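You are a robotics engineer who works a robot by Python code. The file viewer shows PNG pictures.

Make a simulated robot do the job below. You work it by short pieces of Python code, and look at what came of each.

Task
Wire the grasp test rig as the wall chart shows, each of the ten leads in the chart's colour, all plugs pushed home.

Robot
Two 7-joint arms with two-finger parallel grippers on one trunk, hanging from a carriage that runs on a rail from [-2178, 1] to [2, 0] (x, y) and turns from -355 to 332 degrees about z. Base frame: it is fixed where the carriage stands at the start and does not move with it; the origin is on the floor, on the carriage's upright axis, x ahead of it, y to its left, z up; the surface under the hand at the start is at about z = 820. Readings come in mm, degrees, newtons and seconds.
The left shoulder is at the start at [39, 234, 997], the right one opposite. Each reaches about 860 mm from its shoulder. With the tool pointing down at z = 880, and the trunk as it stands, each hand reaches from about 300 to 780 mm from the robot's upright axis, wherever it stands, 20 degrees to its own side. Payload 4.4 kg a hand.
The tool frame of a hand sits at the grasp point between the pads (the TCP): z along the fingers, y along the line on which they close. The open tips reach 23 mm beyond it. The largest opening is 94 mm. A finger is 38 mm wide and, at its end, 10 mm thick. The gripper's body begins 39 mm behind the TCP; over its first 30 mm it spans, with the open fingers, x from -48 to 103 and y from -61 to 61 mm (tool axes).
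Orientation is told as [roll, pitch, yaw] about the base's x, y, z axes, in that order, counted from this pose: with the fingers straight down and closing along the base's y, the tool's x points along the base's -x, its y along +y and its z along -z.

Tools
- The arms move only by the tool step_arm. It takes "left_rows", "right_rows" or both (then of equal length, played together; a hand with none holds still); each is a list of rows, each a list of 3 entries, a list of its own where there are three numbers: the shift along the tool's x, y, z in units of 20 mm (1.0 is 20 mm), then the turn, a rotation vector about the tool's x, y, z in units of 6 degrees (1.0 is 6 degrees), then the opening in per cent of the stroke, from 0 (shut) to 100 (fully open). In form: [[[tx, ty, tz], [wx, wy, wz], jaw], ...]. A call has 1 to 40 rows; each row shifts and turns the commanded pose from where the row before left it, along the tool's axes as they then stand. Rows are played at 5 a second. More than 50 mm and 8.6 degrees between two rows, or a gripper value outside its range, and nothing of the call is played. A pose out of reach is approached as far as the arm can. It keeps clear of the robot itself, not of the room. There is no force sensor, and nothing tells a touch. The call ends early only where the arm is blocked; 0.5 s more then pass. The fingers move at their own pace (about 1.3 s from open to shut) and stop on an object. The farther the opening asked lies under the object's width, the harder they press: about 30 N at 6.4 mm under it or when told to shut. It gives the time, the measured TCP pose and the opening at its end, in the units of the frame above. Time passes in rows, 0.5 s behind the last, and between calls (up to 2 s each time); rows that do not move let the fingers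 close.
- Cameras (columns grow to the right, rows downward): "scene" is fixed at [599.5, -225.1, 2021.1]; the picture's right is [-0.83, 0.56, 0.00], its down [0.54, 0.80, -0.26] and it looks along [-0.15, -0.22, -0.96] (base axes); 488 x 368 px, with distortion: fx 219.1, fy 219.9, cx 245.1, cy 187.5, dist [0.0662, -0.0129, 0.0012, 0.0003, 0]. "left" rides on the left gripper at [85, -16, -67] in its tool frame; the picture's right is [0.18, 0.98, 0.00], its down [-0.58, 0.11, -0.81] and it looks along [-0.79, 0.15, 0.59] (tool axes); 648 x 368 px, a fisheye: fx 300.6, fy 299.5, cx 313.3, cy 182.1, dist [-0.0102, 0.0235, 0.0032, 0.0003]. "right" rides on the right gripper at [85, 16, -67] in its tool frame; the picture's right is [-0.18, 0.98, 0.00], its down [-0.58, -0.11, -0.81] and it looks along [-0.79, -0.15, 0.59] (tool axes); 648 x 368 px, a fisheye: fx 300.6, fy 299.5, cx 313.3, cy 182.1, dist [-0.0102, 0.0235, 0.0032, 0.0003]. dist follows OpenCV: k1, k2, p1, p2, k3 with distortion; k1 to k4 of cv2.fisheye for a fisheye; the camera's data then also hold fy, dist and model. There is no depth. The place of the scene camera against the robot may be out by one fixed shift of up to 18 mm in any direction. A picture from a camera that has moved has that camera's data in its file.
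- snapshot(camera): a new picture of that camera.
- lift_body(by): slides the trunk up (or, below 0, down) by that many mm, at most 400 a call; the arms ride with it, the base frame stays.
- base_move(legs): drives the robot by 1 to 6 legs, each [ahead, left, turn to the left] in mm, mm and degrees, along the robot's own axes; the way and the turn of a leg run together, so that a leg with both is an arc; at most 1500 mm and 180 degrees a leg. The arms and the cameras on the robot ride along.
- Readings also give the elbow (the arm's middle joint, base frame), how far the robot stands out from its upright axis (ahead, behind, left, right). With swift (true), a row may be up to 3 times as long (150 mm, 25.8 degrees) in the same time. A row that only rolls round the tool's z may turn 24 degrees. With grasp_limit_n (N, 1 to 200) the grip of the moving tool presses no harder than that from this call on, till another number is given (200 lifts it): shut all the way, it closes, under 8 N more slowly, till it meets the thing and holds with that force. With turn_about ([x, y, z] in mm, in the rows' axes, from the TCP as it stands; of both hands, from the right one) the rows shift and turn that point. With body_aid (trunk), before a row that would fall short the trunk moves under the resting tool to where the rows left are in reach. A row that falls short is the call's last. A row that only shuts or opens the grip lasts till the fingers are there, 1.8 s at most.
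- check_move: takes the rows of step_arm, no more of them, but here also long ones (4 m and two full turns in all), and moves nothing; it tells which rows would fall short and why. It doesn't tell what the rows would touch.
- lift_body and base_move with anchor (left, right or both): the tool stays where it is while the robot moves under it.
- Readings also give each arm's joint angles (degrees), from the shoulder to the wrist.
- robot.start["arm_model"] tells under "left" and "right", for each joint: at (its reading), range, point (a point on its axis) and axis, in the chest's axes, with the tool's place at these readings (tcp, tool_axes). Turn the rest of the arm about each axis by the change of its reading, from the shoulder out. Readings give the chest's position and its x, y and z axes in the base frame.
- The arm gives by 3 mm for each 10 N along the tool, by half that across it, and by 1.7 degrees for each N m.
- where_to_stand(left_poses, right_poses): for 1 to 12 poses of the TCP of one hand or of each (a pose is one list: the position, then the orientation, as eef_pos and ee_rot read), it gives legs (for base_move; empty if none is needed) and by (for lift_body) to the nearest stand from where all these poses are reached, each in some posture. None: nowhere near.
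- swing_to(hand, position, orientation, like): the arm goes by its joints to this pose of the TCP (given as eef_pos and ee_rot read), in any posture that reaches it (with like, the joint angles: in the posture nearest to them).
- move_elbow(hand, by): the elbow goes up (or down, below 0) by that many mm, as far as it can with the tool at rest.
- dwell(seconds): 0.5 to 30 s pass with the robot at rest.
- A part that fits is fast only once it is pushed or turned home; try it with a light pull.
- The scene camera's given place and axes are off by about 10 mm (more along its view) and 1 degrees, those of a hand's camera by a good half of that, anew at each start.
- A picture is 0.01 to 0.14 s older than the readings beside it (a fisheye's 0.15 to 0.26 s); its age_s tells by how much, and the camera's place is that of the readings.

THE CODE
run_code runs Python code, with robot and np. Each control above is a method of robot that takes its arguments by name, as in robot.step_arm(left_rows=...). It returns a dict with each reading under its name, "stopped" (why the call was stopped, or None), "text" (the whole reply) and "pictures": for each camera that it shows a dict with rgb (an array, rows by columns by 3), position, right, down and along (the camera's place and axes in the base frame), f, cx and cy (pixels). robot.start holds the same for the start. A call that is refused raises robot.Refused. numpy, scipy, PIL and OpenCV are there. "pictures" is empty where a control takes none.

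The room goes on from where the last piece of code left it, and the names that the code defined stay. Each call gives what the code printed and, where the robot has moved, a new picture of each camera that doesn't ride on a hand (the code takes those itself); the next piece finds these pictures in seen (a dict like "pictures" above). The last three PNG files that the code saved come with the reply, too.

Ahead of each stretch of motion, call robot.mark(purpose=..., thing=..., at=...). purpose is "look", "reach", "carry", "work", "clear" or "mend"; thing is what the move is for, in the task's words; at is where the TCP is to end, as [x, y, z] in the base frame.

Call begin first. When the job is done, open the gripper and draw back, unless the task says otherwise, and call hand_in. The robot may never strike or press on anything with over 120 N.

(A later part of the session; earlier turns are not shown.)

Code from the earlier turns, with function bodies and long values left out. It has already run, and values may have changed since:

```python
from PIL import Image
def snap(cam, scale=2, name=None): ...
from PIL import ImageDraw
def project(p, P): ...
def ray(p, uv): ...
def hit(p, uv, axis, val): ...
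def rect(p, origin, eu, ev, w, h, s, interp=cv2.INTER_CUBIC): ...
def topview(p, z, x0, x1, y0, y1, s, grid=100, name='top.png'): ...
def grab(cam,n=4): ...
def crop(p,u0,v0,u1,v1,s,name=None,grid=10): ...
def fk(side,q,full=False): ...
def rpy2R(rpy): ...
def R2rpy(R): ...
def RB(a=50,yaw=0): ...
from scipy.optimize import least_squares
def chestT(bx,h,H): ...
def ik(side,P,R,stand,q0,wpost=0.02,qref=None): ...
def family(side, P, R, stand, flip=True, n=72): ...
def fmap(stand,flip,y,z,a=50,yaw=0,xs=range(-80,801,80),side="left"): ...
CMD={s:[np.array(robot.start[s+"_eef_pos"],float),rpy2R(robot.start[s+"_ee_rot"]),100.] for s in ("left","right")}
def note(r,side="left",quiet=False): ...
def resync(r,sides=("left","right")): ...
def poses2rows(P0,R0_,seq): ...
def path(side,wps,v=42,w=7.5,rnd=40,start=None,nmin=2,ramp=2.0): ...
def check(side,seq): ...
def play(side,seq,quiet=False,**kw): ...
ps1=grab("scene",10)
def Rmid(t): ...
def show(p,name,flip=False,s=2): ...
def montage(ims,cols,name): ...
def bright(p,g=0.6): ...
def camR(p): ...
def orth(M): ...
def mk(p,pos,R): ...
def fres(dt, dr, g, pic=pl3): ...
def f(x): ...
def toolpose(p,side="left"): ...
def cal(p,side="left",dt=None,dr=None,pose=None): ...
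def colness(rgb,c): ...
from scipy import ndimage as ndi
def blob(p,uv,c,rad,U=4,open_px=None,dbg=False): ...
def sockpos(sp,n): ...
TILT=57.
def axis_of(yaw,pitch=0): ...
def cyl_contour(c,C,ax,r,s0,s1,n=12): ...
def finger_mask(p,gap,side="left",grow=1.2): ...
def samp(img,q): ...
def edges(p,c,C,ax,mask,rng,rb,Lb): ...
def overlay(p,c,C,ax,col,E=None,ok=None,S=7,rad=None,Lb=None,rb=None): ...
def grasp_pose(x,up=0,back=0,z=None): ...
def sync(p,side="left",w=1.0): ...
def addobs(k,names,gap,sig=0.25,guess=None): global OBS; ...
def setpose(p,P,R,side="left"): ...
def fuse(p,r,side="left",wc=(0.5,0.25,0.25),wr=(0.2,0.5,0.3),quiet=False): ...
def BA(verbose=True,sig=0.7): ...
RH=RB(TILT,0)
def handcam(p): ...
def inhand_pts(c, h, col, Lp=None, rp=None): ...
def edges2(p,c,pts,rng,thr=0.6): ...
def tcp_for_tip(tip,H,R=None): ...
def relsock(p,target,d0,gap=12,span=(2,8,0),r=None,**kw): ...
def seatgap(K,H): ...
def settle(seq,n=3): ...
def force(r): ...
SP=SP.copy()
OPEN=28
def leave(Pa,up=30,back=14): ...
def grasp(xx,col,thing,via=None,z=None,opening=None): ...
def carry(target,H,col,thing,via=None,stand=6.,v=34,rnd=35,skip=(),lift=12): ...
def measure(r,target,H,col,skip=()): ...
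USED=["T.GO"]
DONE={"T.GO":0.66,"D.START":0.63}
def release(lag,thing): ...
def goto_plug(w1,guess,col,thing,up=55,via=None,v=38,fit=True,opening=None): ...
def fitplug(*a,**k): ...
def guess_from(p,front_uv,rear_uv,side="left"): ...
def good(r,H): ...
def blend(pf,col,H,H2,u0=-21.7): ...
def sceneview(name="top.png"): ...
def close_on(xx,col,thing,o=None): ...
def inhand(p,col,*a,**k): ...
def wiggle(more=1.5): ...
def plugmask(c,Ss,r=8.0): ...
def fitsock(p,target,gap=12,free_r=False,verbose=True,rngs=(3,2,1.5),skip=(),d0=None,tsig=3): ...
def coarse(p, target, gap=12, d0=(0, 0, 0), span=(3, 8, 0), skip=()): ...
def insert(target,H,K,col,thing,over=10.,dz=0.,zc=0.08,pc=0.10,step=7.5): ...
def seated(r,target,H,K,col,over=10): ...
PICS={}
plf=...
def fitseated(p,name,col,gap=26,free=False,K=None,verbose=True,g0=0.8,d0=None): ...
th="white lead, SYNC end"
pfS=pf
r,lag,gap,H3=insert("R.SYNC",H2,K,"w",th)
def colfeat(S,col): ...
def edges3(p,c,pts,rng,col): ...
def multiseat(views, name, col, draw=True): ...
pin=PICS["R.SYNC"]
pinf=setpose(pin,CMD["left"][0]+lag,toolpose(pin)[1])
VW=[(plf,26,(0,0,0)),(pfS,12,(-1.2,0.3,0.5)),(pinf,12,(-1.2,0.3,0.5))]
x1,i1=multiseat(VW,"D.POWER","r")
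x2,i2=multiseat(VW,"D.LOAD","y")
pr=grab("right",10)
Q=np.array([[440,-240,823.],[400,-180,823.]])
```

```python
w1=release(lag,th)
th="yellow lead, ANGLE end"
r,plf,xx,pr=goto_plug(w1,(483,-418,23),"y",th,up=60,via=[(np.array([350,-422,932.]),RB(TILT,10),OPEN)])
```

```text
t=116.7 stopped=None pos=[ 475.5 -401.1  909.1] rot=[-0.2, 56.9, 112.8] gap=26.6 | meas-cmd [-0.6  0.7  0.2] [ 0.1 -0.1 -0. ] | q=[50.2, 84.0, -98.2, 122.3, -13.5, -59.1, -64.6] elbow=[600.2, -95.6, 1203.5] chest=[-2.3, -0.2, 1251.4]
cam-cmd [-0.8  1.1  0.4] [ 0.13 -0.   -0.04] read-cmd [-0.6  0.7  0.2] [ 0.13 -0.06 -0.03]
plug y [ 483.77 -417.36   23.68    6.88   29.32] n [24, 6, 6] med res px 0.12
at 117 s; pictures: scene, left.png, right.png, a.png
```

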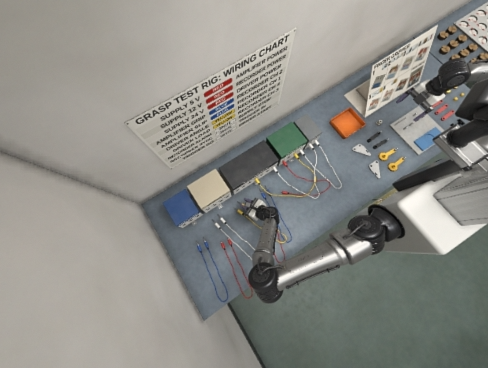

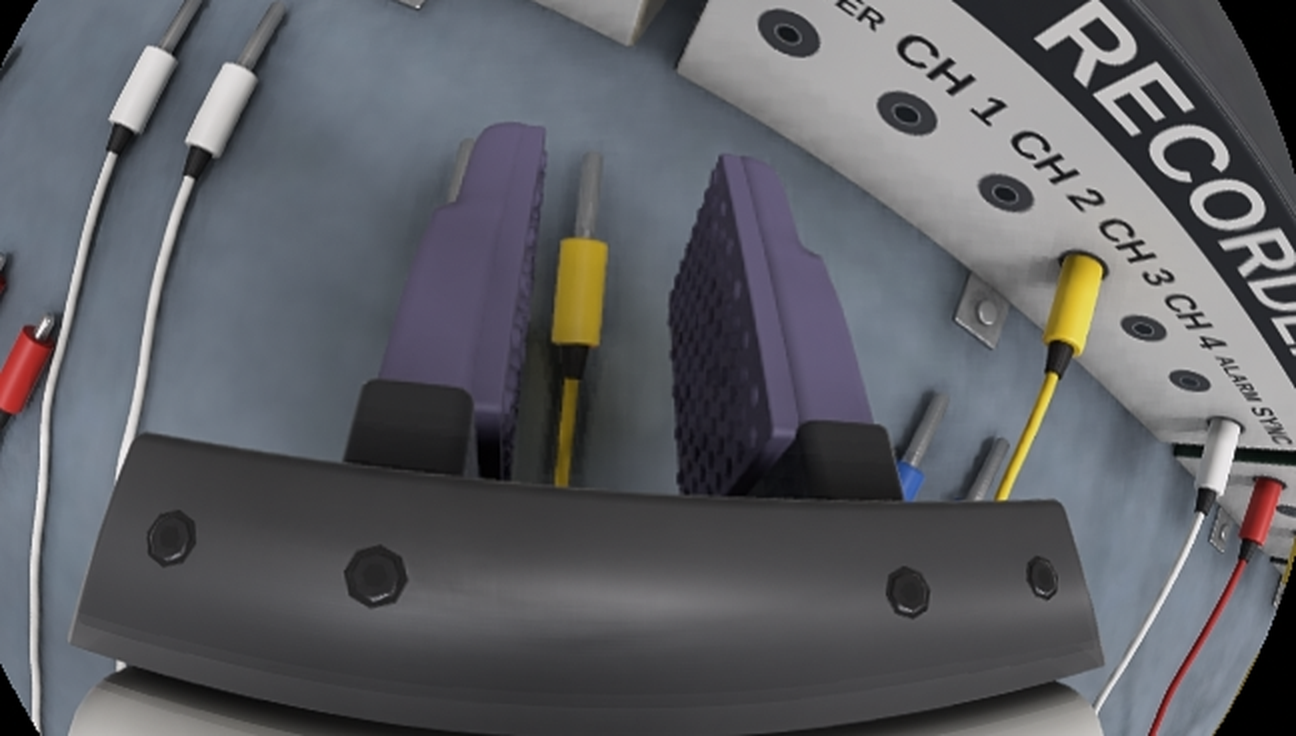

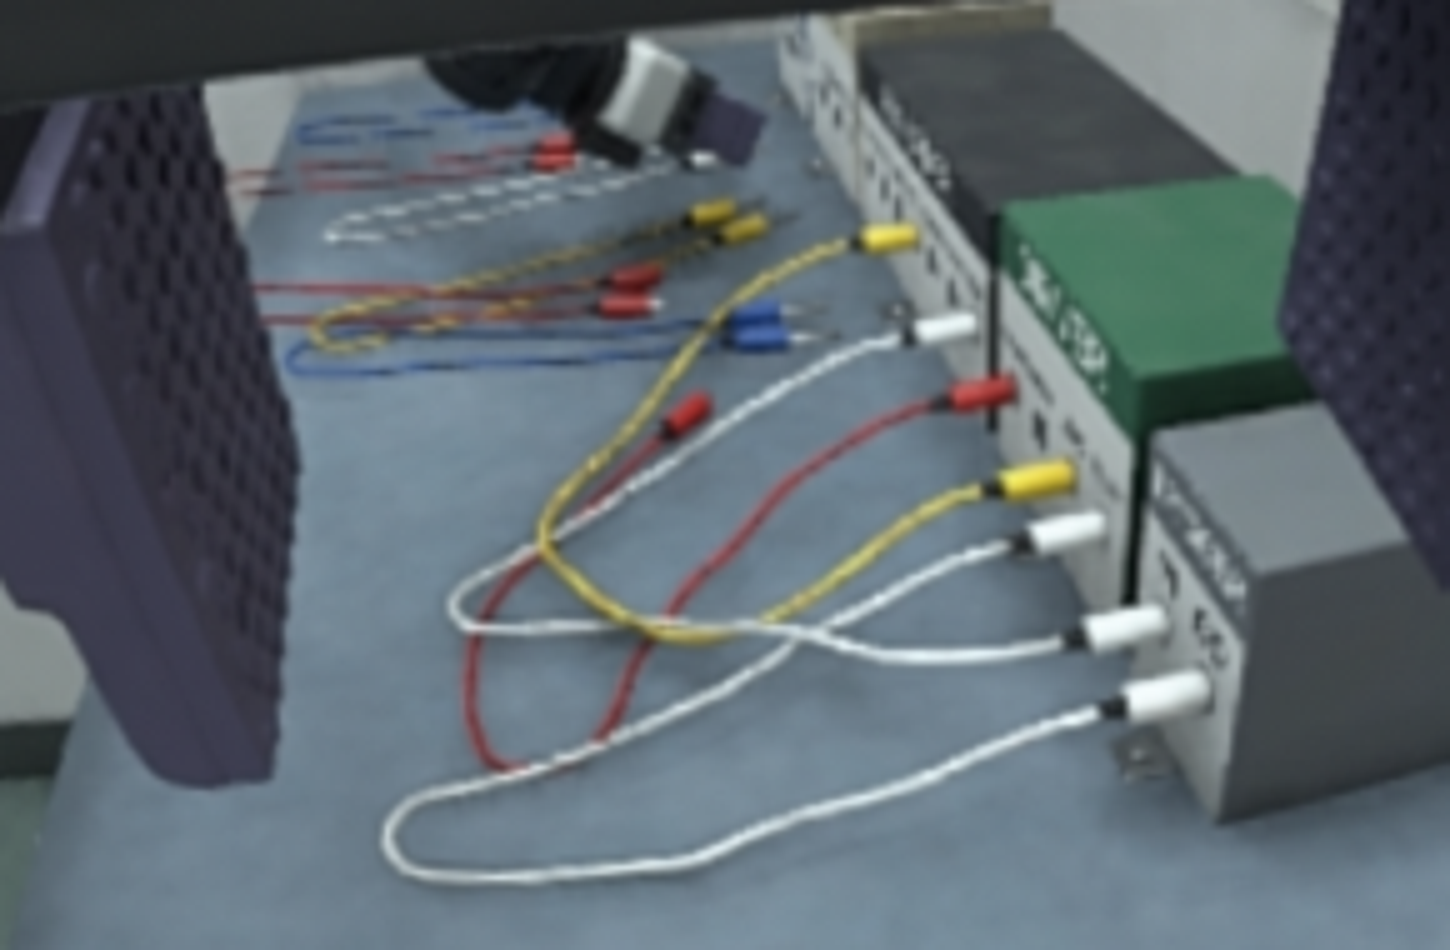

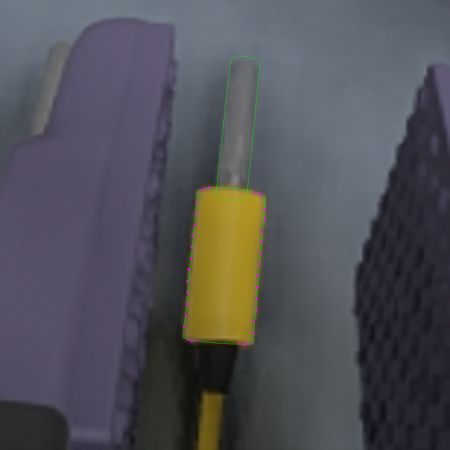

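```python
r,pf,H=grasp(xx,"y",th)
print(good(r,H))
if good(r,H):
    S=sockpos(SP,"D.ANGLE"); Pt=tcp_for_tip(S+[0,6,0],H)
    via=[(np.array([465,-412,915.]),RB(TILT,17),0),(np.array([350,-418,930.]),RB(TILT,5),0),(np.array([135,-412,925.]),RH,0),(Pt+[0,14,4],RH,0)]
    r,pf,H2,K=carry("D.ANGLE",H,"y",th,via=via,v=28,rnd=[35,35,30,10],skip=USED)
    pr=grab("right"); crop(pr,190,40,480,230,5,grid=0).rotate(180).save("right.png")
else:
    H["I"].save("a.png")
```

```text
t=118.9 stopped=None pos=[ 477.1 -402.4  849.4] rot=[-0.2, 57.0, 113.7] gap=12.4 | meas-cmd [ 0.4 -1.2  0.5] [ 0.  -0.1  0.2] | q=[50.2, 77.4, -105.4, 114.1, -19.6, -60.1, -56.1] elbow=[591.5, -126.6, 1172.3] chest=[-2.2, 0.9, 1249.1]
cam-cmd [ 1.5 -1.3  0.3] [ 0.15 -0.15  0.02] read-cmd [ 0.4 -1.2  0.5] [ 0.04 -0.1   0.19]
inhand [ -0.1   30.81 -22.     0.04   0.  ] tip [ -0.06 -60.56 -22.  ] {'s': (8, -0.01), 'f': (6, 0.01), 'r': (6, 0.02), 'p': (24, 0.07), 't': (5, -0.25)}
True
t=123.0 stopped=None pos=[ 127.  -433.4  891.8] rot=[-0.6, 57.1, 89.5] gap=12.4 | meas-cmd [ 0.3  0.4 -0.5] [-0.1 -0.3  0. ] | q=[52.8, 39.0, -101.1, 123.3, -11.1, -86.1, -80.4] elbow=[443.1, -286.0, 1059.3] chest=[-1.3, 0.6, 1253.8]
cam-cmd [-0.6 -0.2  0.4] [-0.11 -0.32 -0.09] read-cmd [ 0.3  0.4 -0.5] [-0.1  -0.33  0.  ]
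inhand [ -0.25  30.93 -22.6    0.48  -0.  ] tip [  0.2  -60.67 -22.6 ] {'s': (8, 0.1), 'f': (6, -0.01), 'r': (6, 0.07), 'p': (14, -0.19)}
sock D.ANGLE [ 0.58  0.85  0.32  0.    0.09 -0.02  9.05] sd [0.04 0.05 0.08] {'R.ALARM': 36, 'R.SYNC': 21, 'D.POWER': 15, 'D.ANGLE': 29, 'D.LOAD': 24, 'D.START': 25, 'T.IN': 24} med 0.06
socket-tip [ 0.33 -5.05  0.86] S [ 127.2  -499.55  870.62]
at 123 s; pictures: scene, a.png, right.png
```

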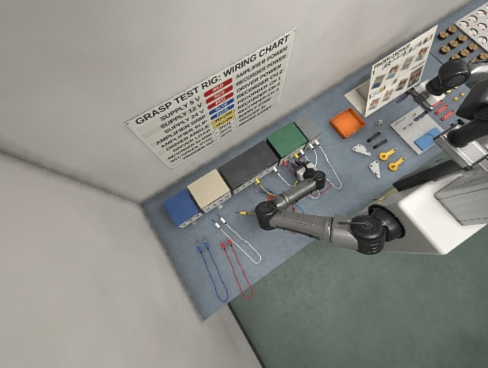

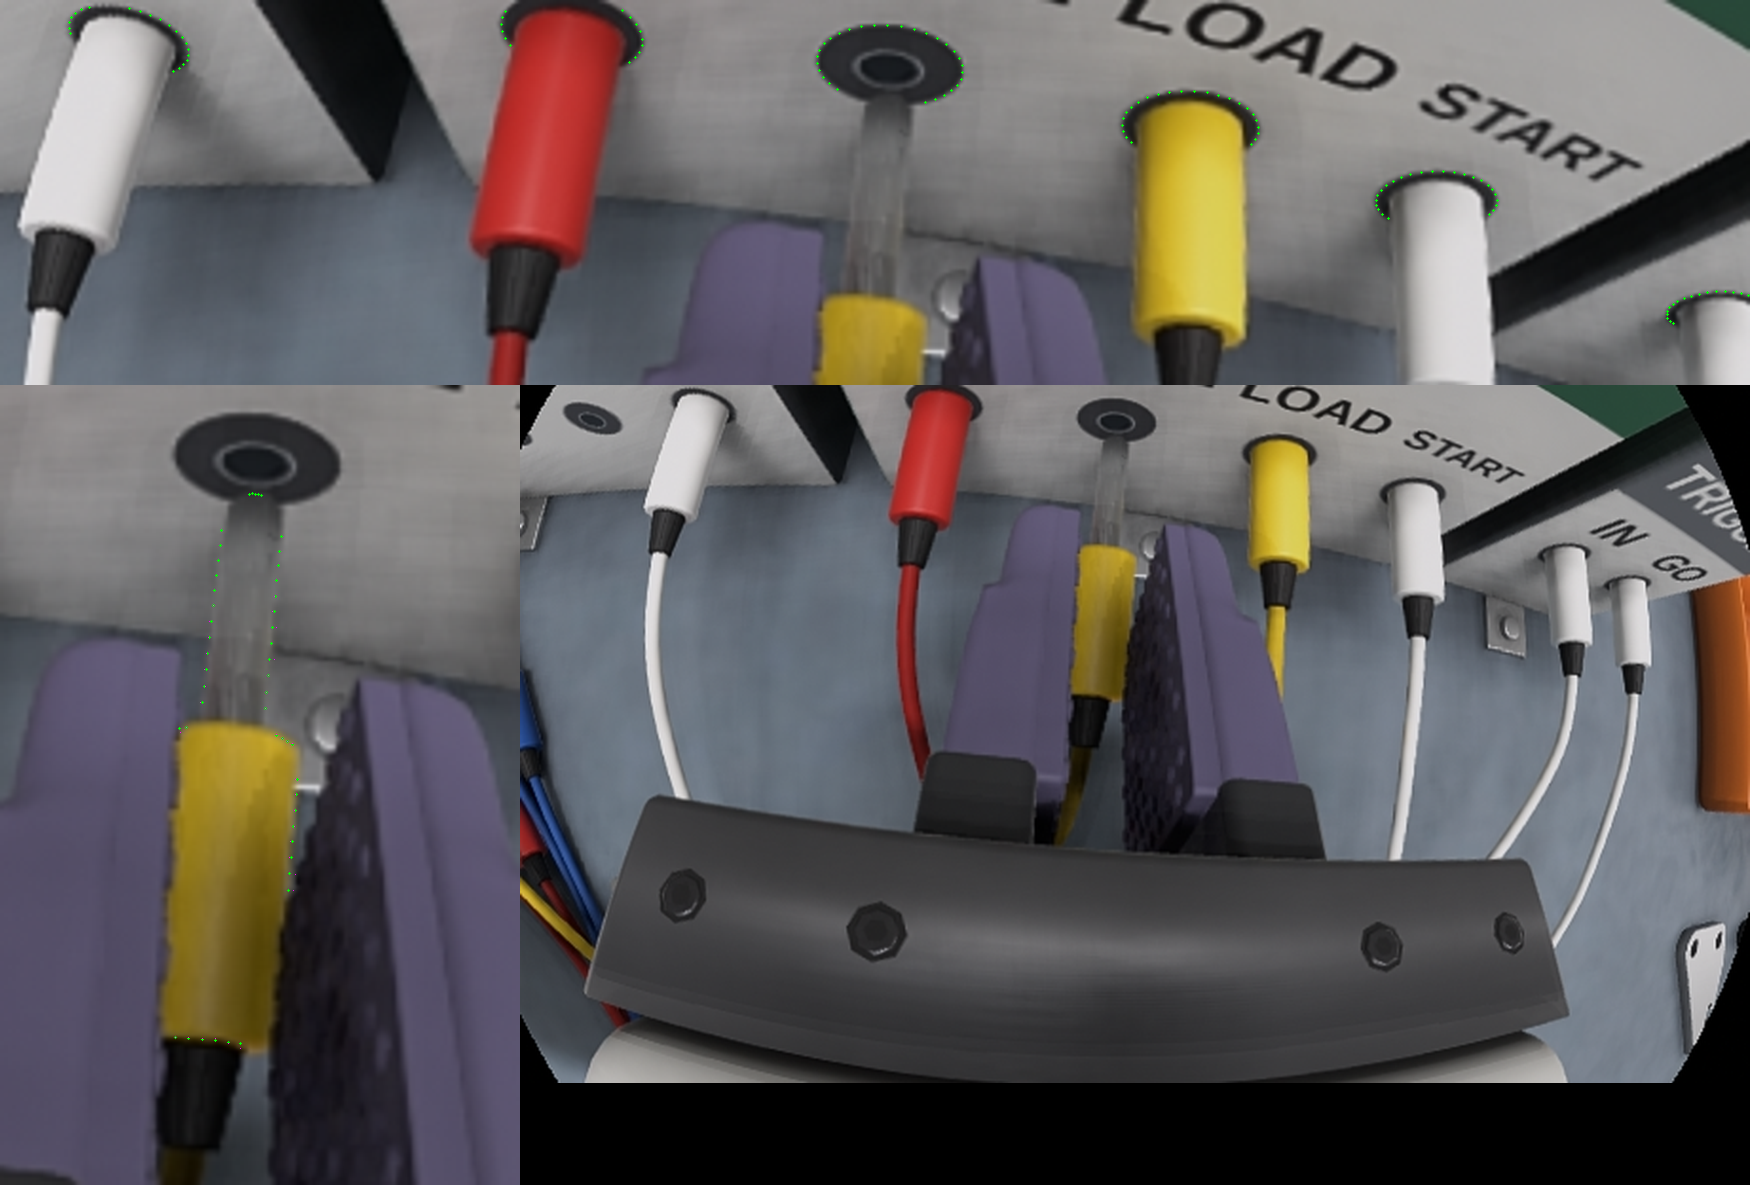

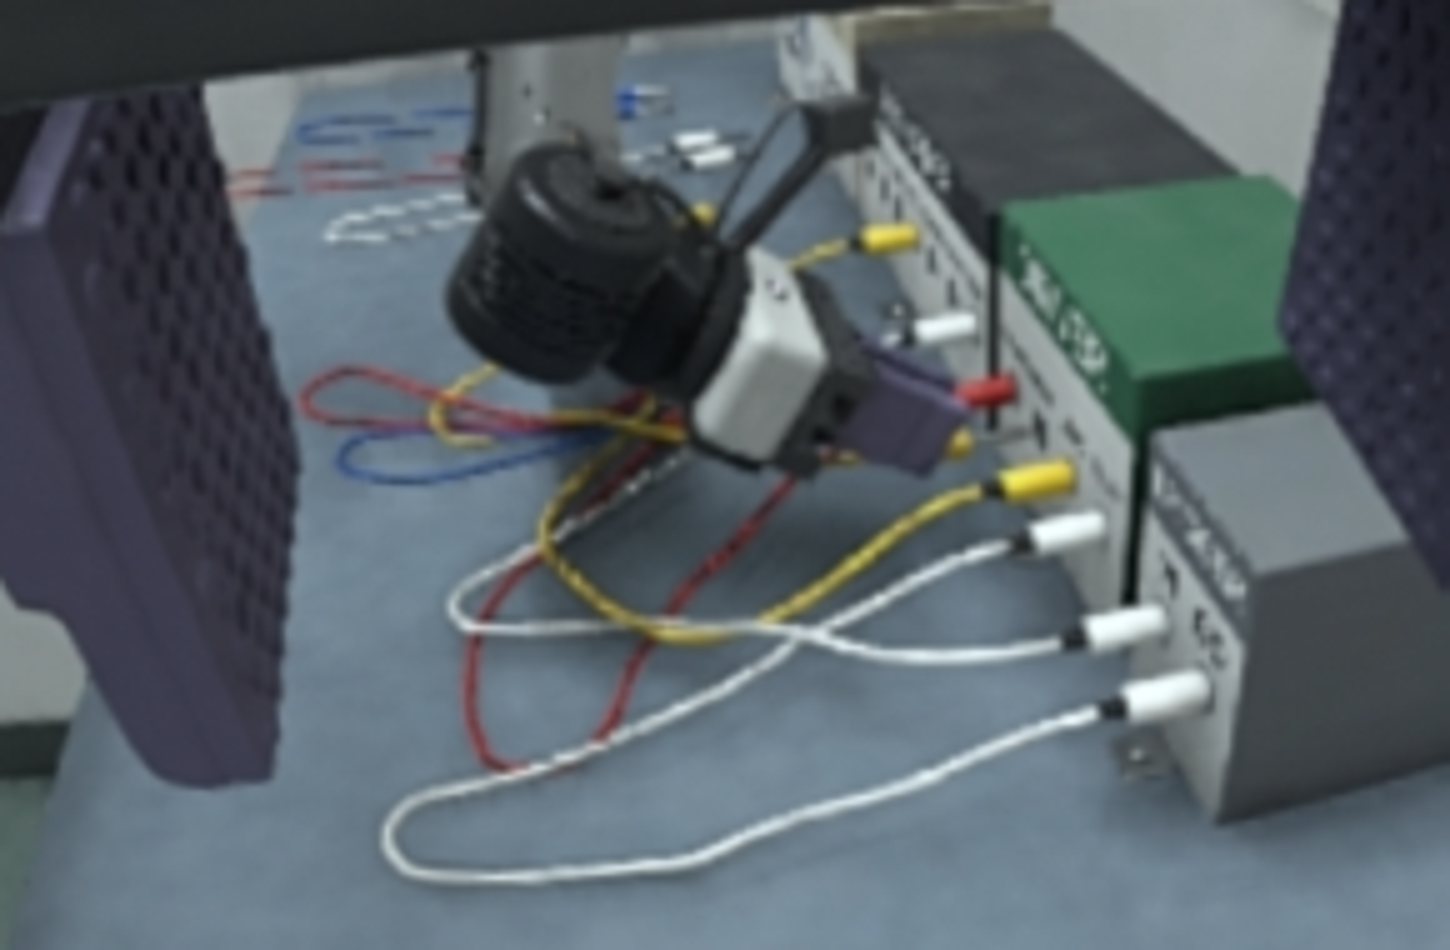

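```python
pfA=pf
H2=blend(pf,"y",H,H2)
r,lag,gap,H3=insert("D.ANGLE",H2,K,"y",th)
ps=sceneview()
```

```text
inhand [  0.06  30.81 -22.1    0.    -0.  ] tip [  0.06 -60.56 -22.1 ] {'s': (6, 0.06), 'f': (6, 0.05), 'r': (6, 0.12), 'p': (14, -0.24), 't': (2, -1.29)}
t=125.3 stopped=None pos=[ 126.5 -469.   891.7] rot=[0.7, 57.2, 90.6] gap=12.4 | meas-cmd [-0.6  9.7 -1.8] [0.8 0.4 0. ] | q=[54.7, 38.5, -99.0, 118.3, -8.2, -80.9, -80.9] elbow=[437.7, -293.9, 1069.7] chest=[-1.6, 2.5, 1252.6]
sock D.ANGLE [ 0.37 -9.32  1.62  0.    0.07 -0.02  9.05] sd [0.09 0.06 0.12] {'R.SYNC': 24, 'D.POWER': 24, 'D.ANGLE': 11, 'D.LOAD': 17, 'D.START': 25, 'T.IN': 22} med 0.06
inhand [ -0.14  30.83 -22.12   0.07]
trunk [ 0.14  -0.009  0.006] hand minus command [ 0.21 10.17 -1.3 ] FACE minus socket [-0.1   0.09 -0.42]
hand z moved -0.5
at 125 s; pictures: scene, a.png, top.png
```

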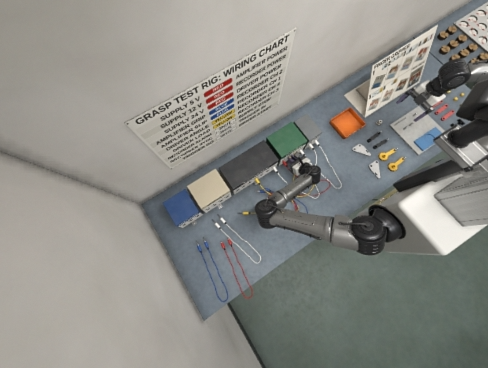

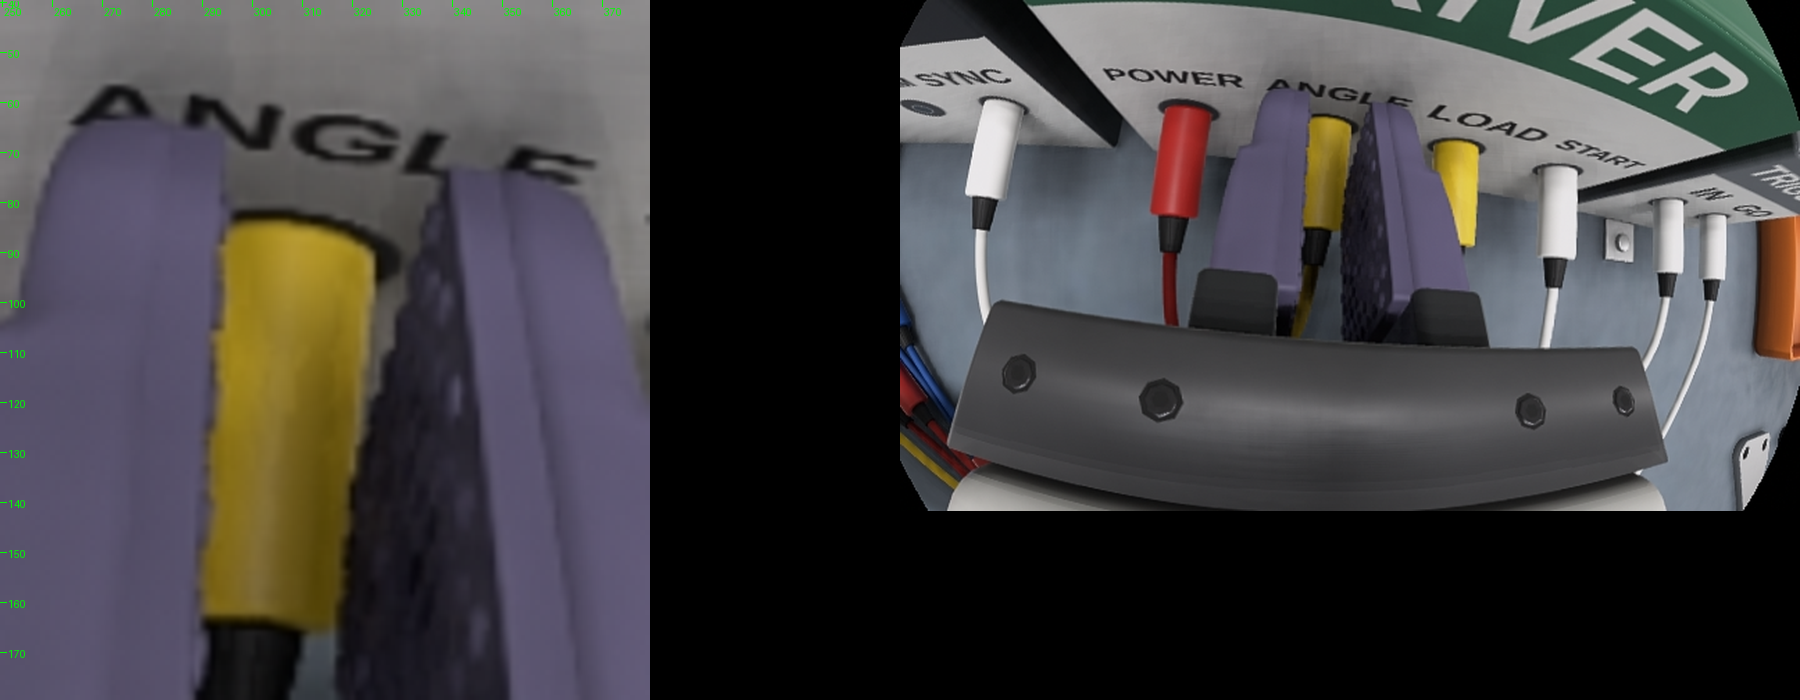

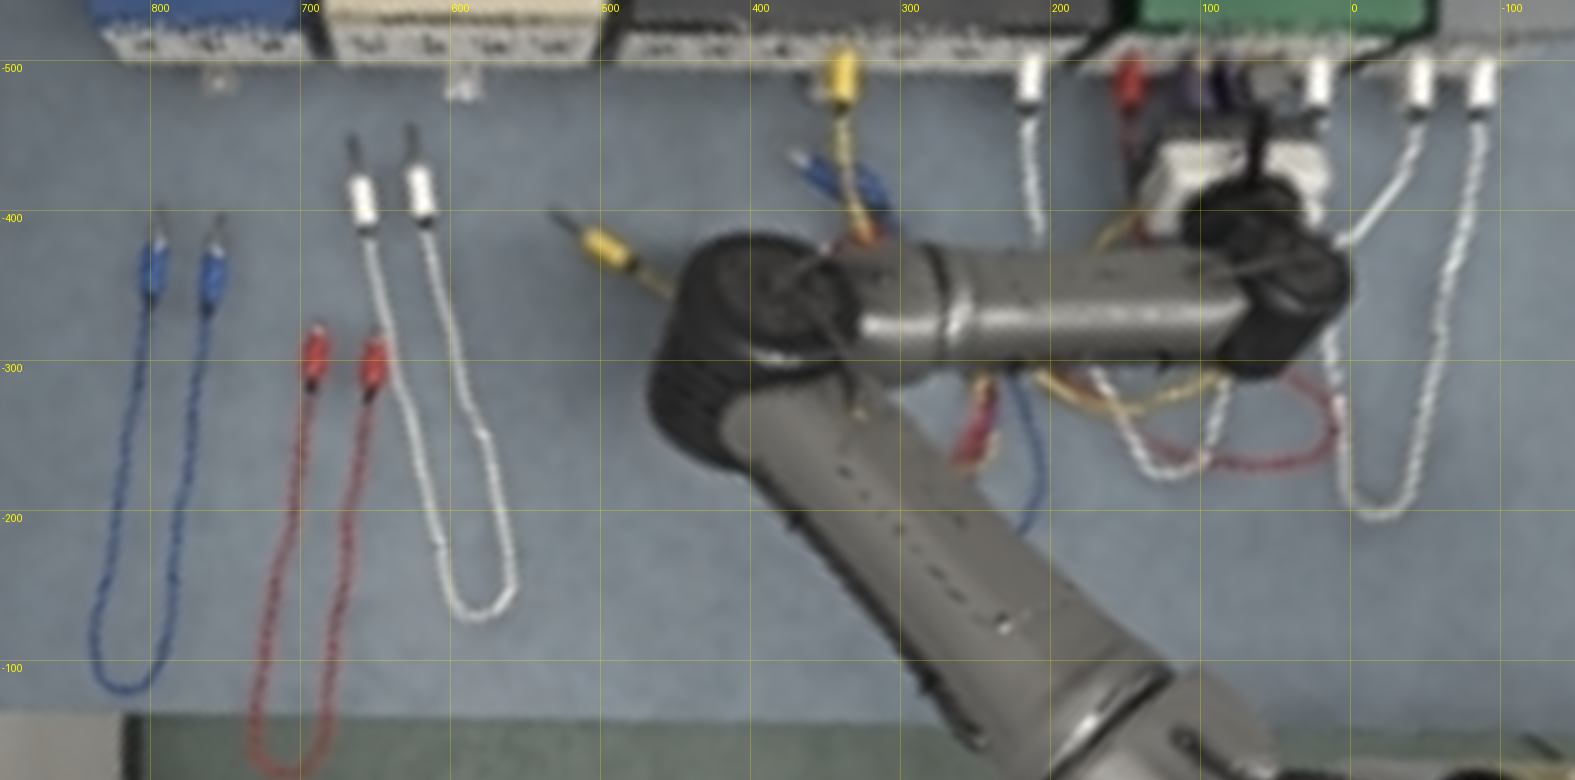

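```python
USED.append("D.ANGLE"); DONE["D.ANGLE"]=gap[1]
w1=release(lag,th)
Pl=np.array([405,-305,975.]); Rl=RB(TILT,12)
seq=path("left",[w1,(np.array([190,-410,960.]),RH,OPEN),(Pl,Rl,OPEN)],v=[24,38,38],rnd=30); print(check("left",seq))
th="yellow lead, CH 4 end"
robot.mark(purpose="reach",thing=th,at=[478,-365,849])
r=play("left",settle(seq,2))
pl=grab("left",6); pr=grab("right",6); plf=fuse(pl,r)
show(pl,"left.png",s=3 if 0 else 2); crop(pr,190,40,480,230,5,grid=0).rotate(180).save("right.png")
topview(cal(plf),826,150,550,-500,-230,4,grid=50,name="top.png")
```

```text
left hand would fall short: row 8, 9, 10, 11 (row 8: joint 4 at its end (1 is at the shoulder); short by 39.0 mm and 2.0 degrees; the last pose is in reach with the trunk moved by 50.0 mm; with body_aid the robot looks for a place from which the rows are in reach)
t=128.6 stopped=None pos=[ 271.2 -370.4  963. ] rot=[0.7, 56.9, 94.9] gap=26.6 | meas-cmd [-133.8  -65.4  -12. ] [ 0.   0.4 -7.7] | q=[53.9, 68.2, -101.1, 143.8, -13.1, -80.3, -79.7] elbow=[571.7, -175.5, 1144.5] chest=[-2.0, 0.6, 1252.2]
cam-cmd [-134.2  -66.3  -10.8] [ 0.02  0.44 -7.66] read-cmd [-133.8  -65.4  -12. ] [ 0.04  0.39 -7.69]
at 129 s; pictures: scene, left.png, right.png, top.png
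```

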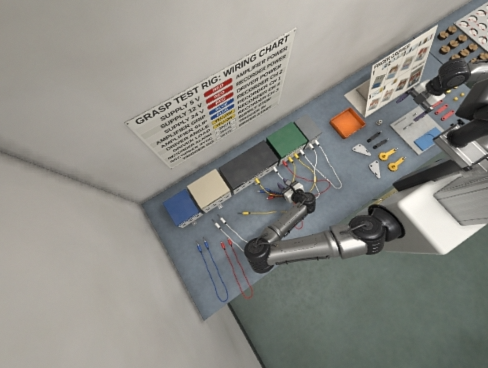

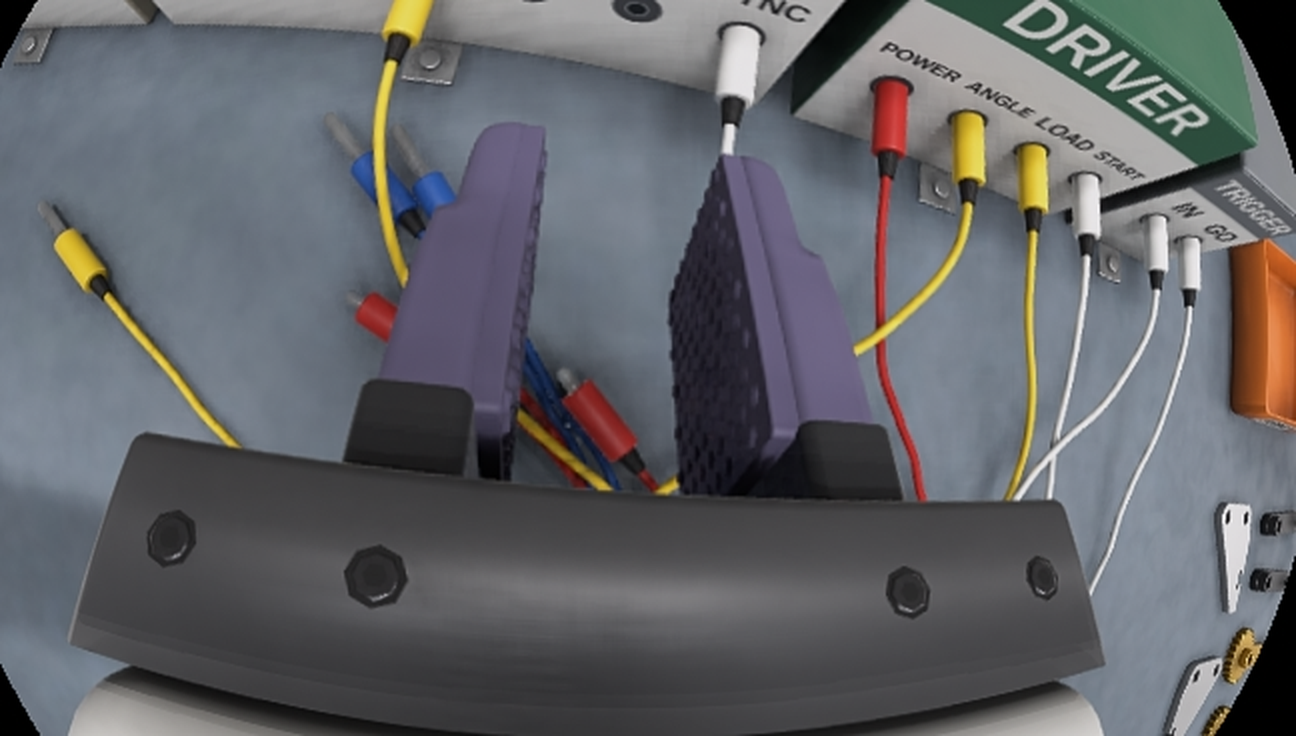

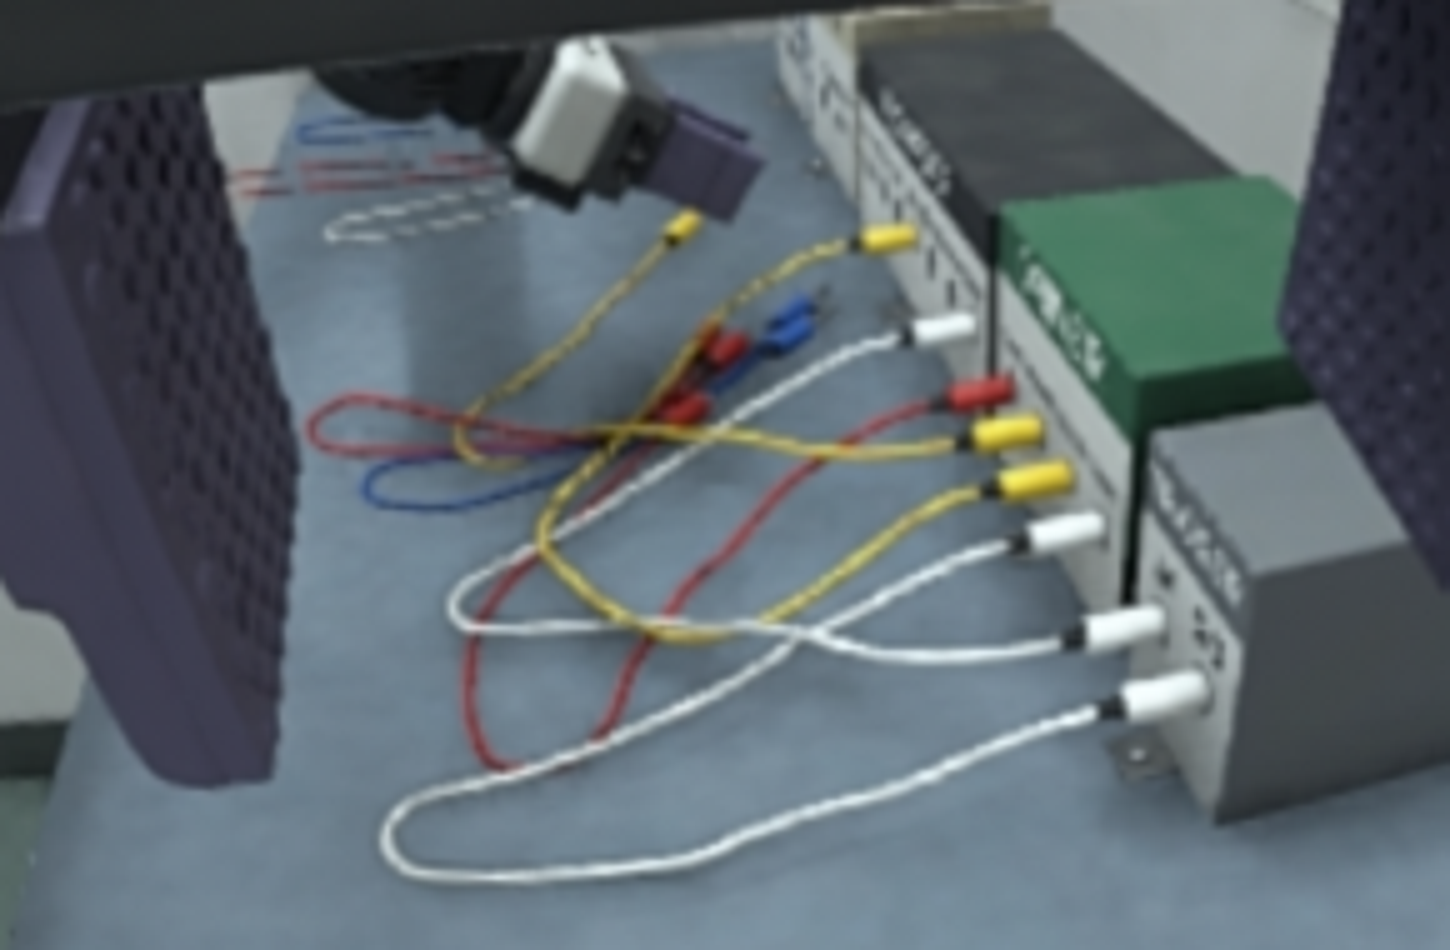

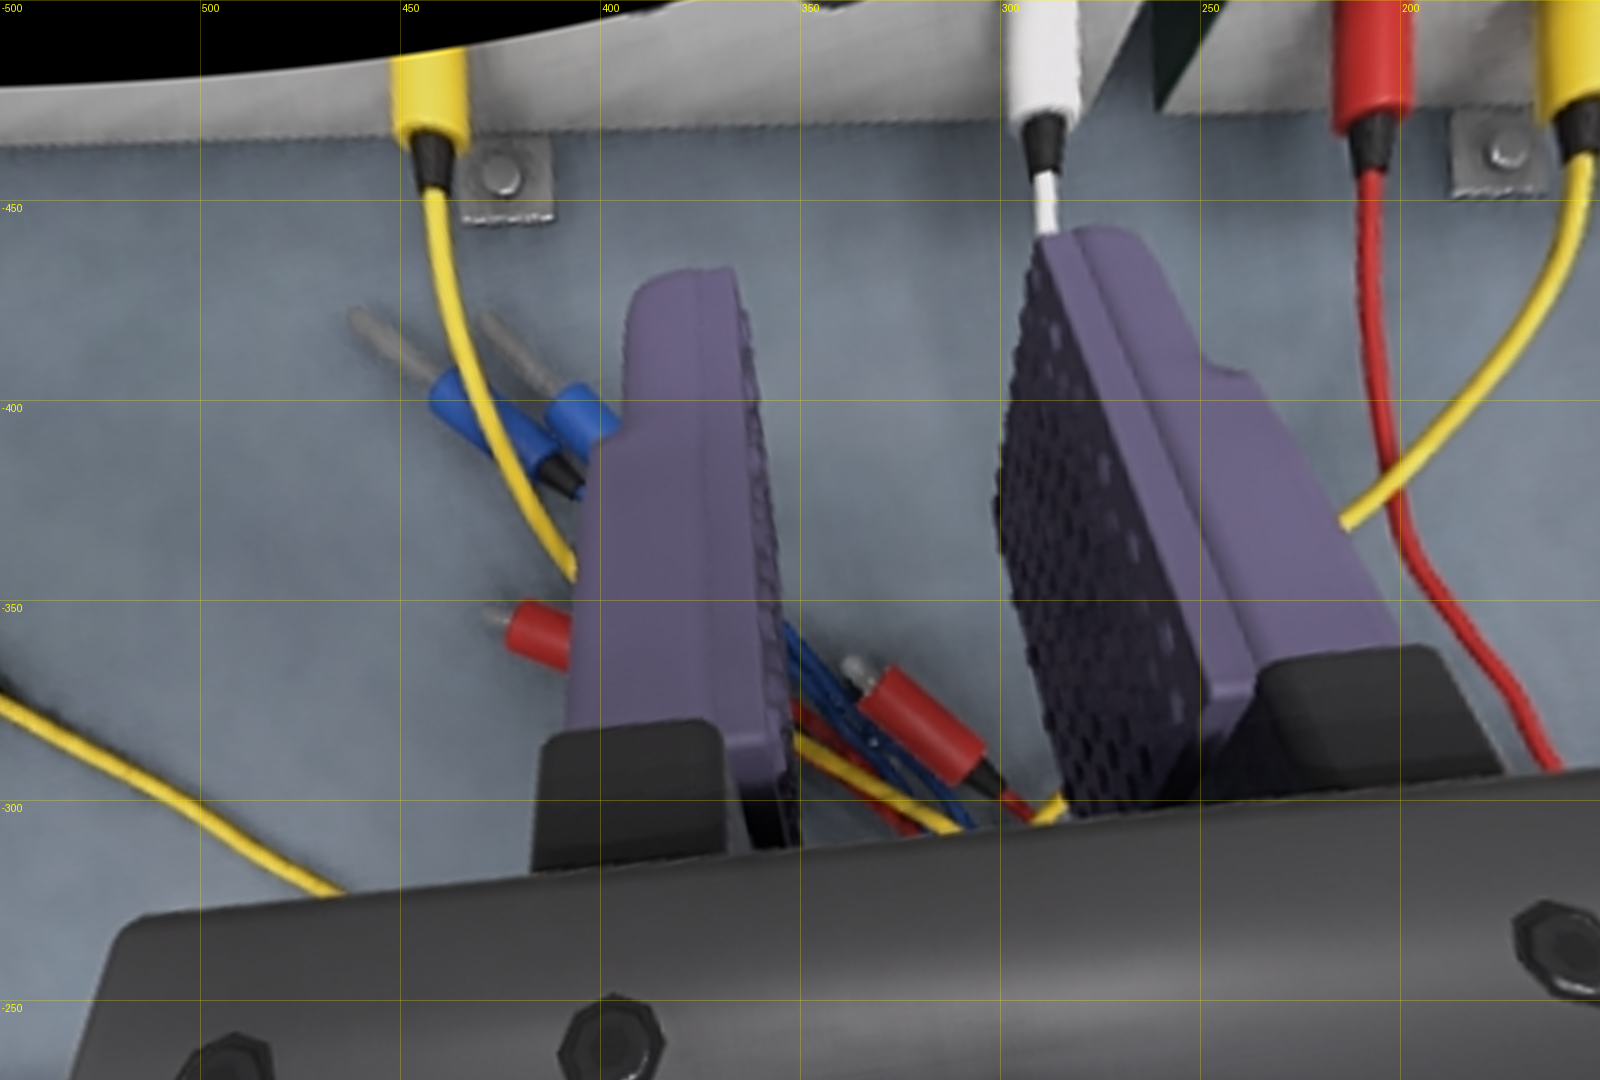

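```python
print(r["text"][:900])
resync(r,("left",)); plf=fuse(pl,r,wc=(0,.5,.5),wr=(0,.5,.5))
pr=grab("right",10)
topview(cal(plf),826,150,550,-500,-230,4,grid=50,name="top.png")
crop(pr,300,120,430,200,12,grid=0).rotate(180).save("right.png")
ps=grab("scene",8); topview(ps,826,100,600,-520,-80,2.5,grid=50,name="a.png")
```

```text
time_s: 128.6
left_eef_pos: [271.2, -370.4, 963.0]
left_ee_rot: [0.7, 56.9, 94.9]
left_finger_gap: 26.6
left_joint angles: [53.9, 68.2, -101.1, 143.8, -13.1, -80.3, -79.7]
left_elbow: [571.7, -175.5, 1144.5]
left hand out of reach, approached as far as the arm can: row 8 (row 8: joint 4 at its end (1 is at the shoulder); short by 38.0 mm and 2.0 degrees)
right_eef_pos: [-321.7, -325.3, 1172.0]
right_ee_rot: [0.0, -12.0, -0.7]
right_finger_gap: 94.3
right_joint angles: [-15.3, 109.2, 22.1, 136.4, 115.0, -71.5, -40.5]
right_elbow: [-584.5, -98.4, 1375.1]
left joints allow a turn about the tool's z of: [110.0, -360.0]
trunk travel left (down, up): [-388.0, 382.0]
robot x, y, heading: [-1.4, -3.9, -90.6]
stands out: [400.0, 94.0, 638.0, 665.0]
chest position: [-2.0, 0.6, 1252.2]
chest axes: [[-0.0086, -1.0, -0.0001], [1.0, -0.0086, 0.0002], [-0.0002, -0.0001, 1.0]]
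cam-cmd [-0.4 -0.9  1.2] [-0.02  0.05  0.02] read-cmd [0. 0. 0.] [0. 0. 0.]
at 129 s; pictures: top.png, right.png, a.png
```

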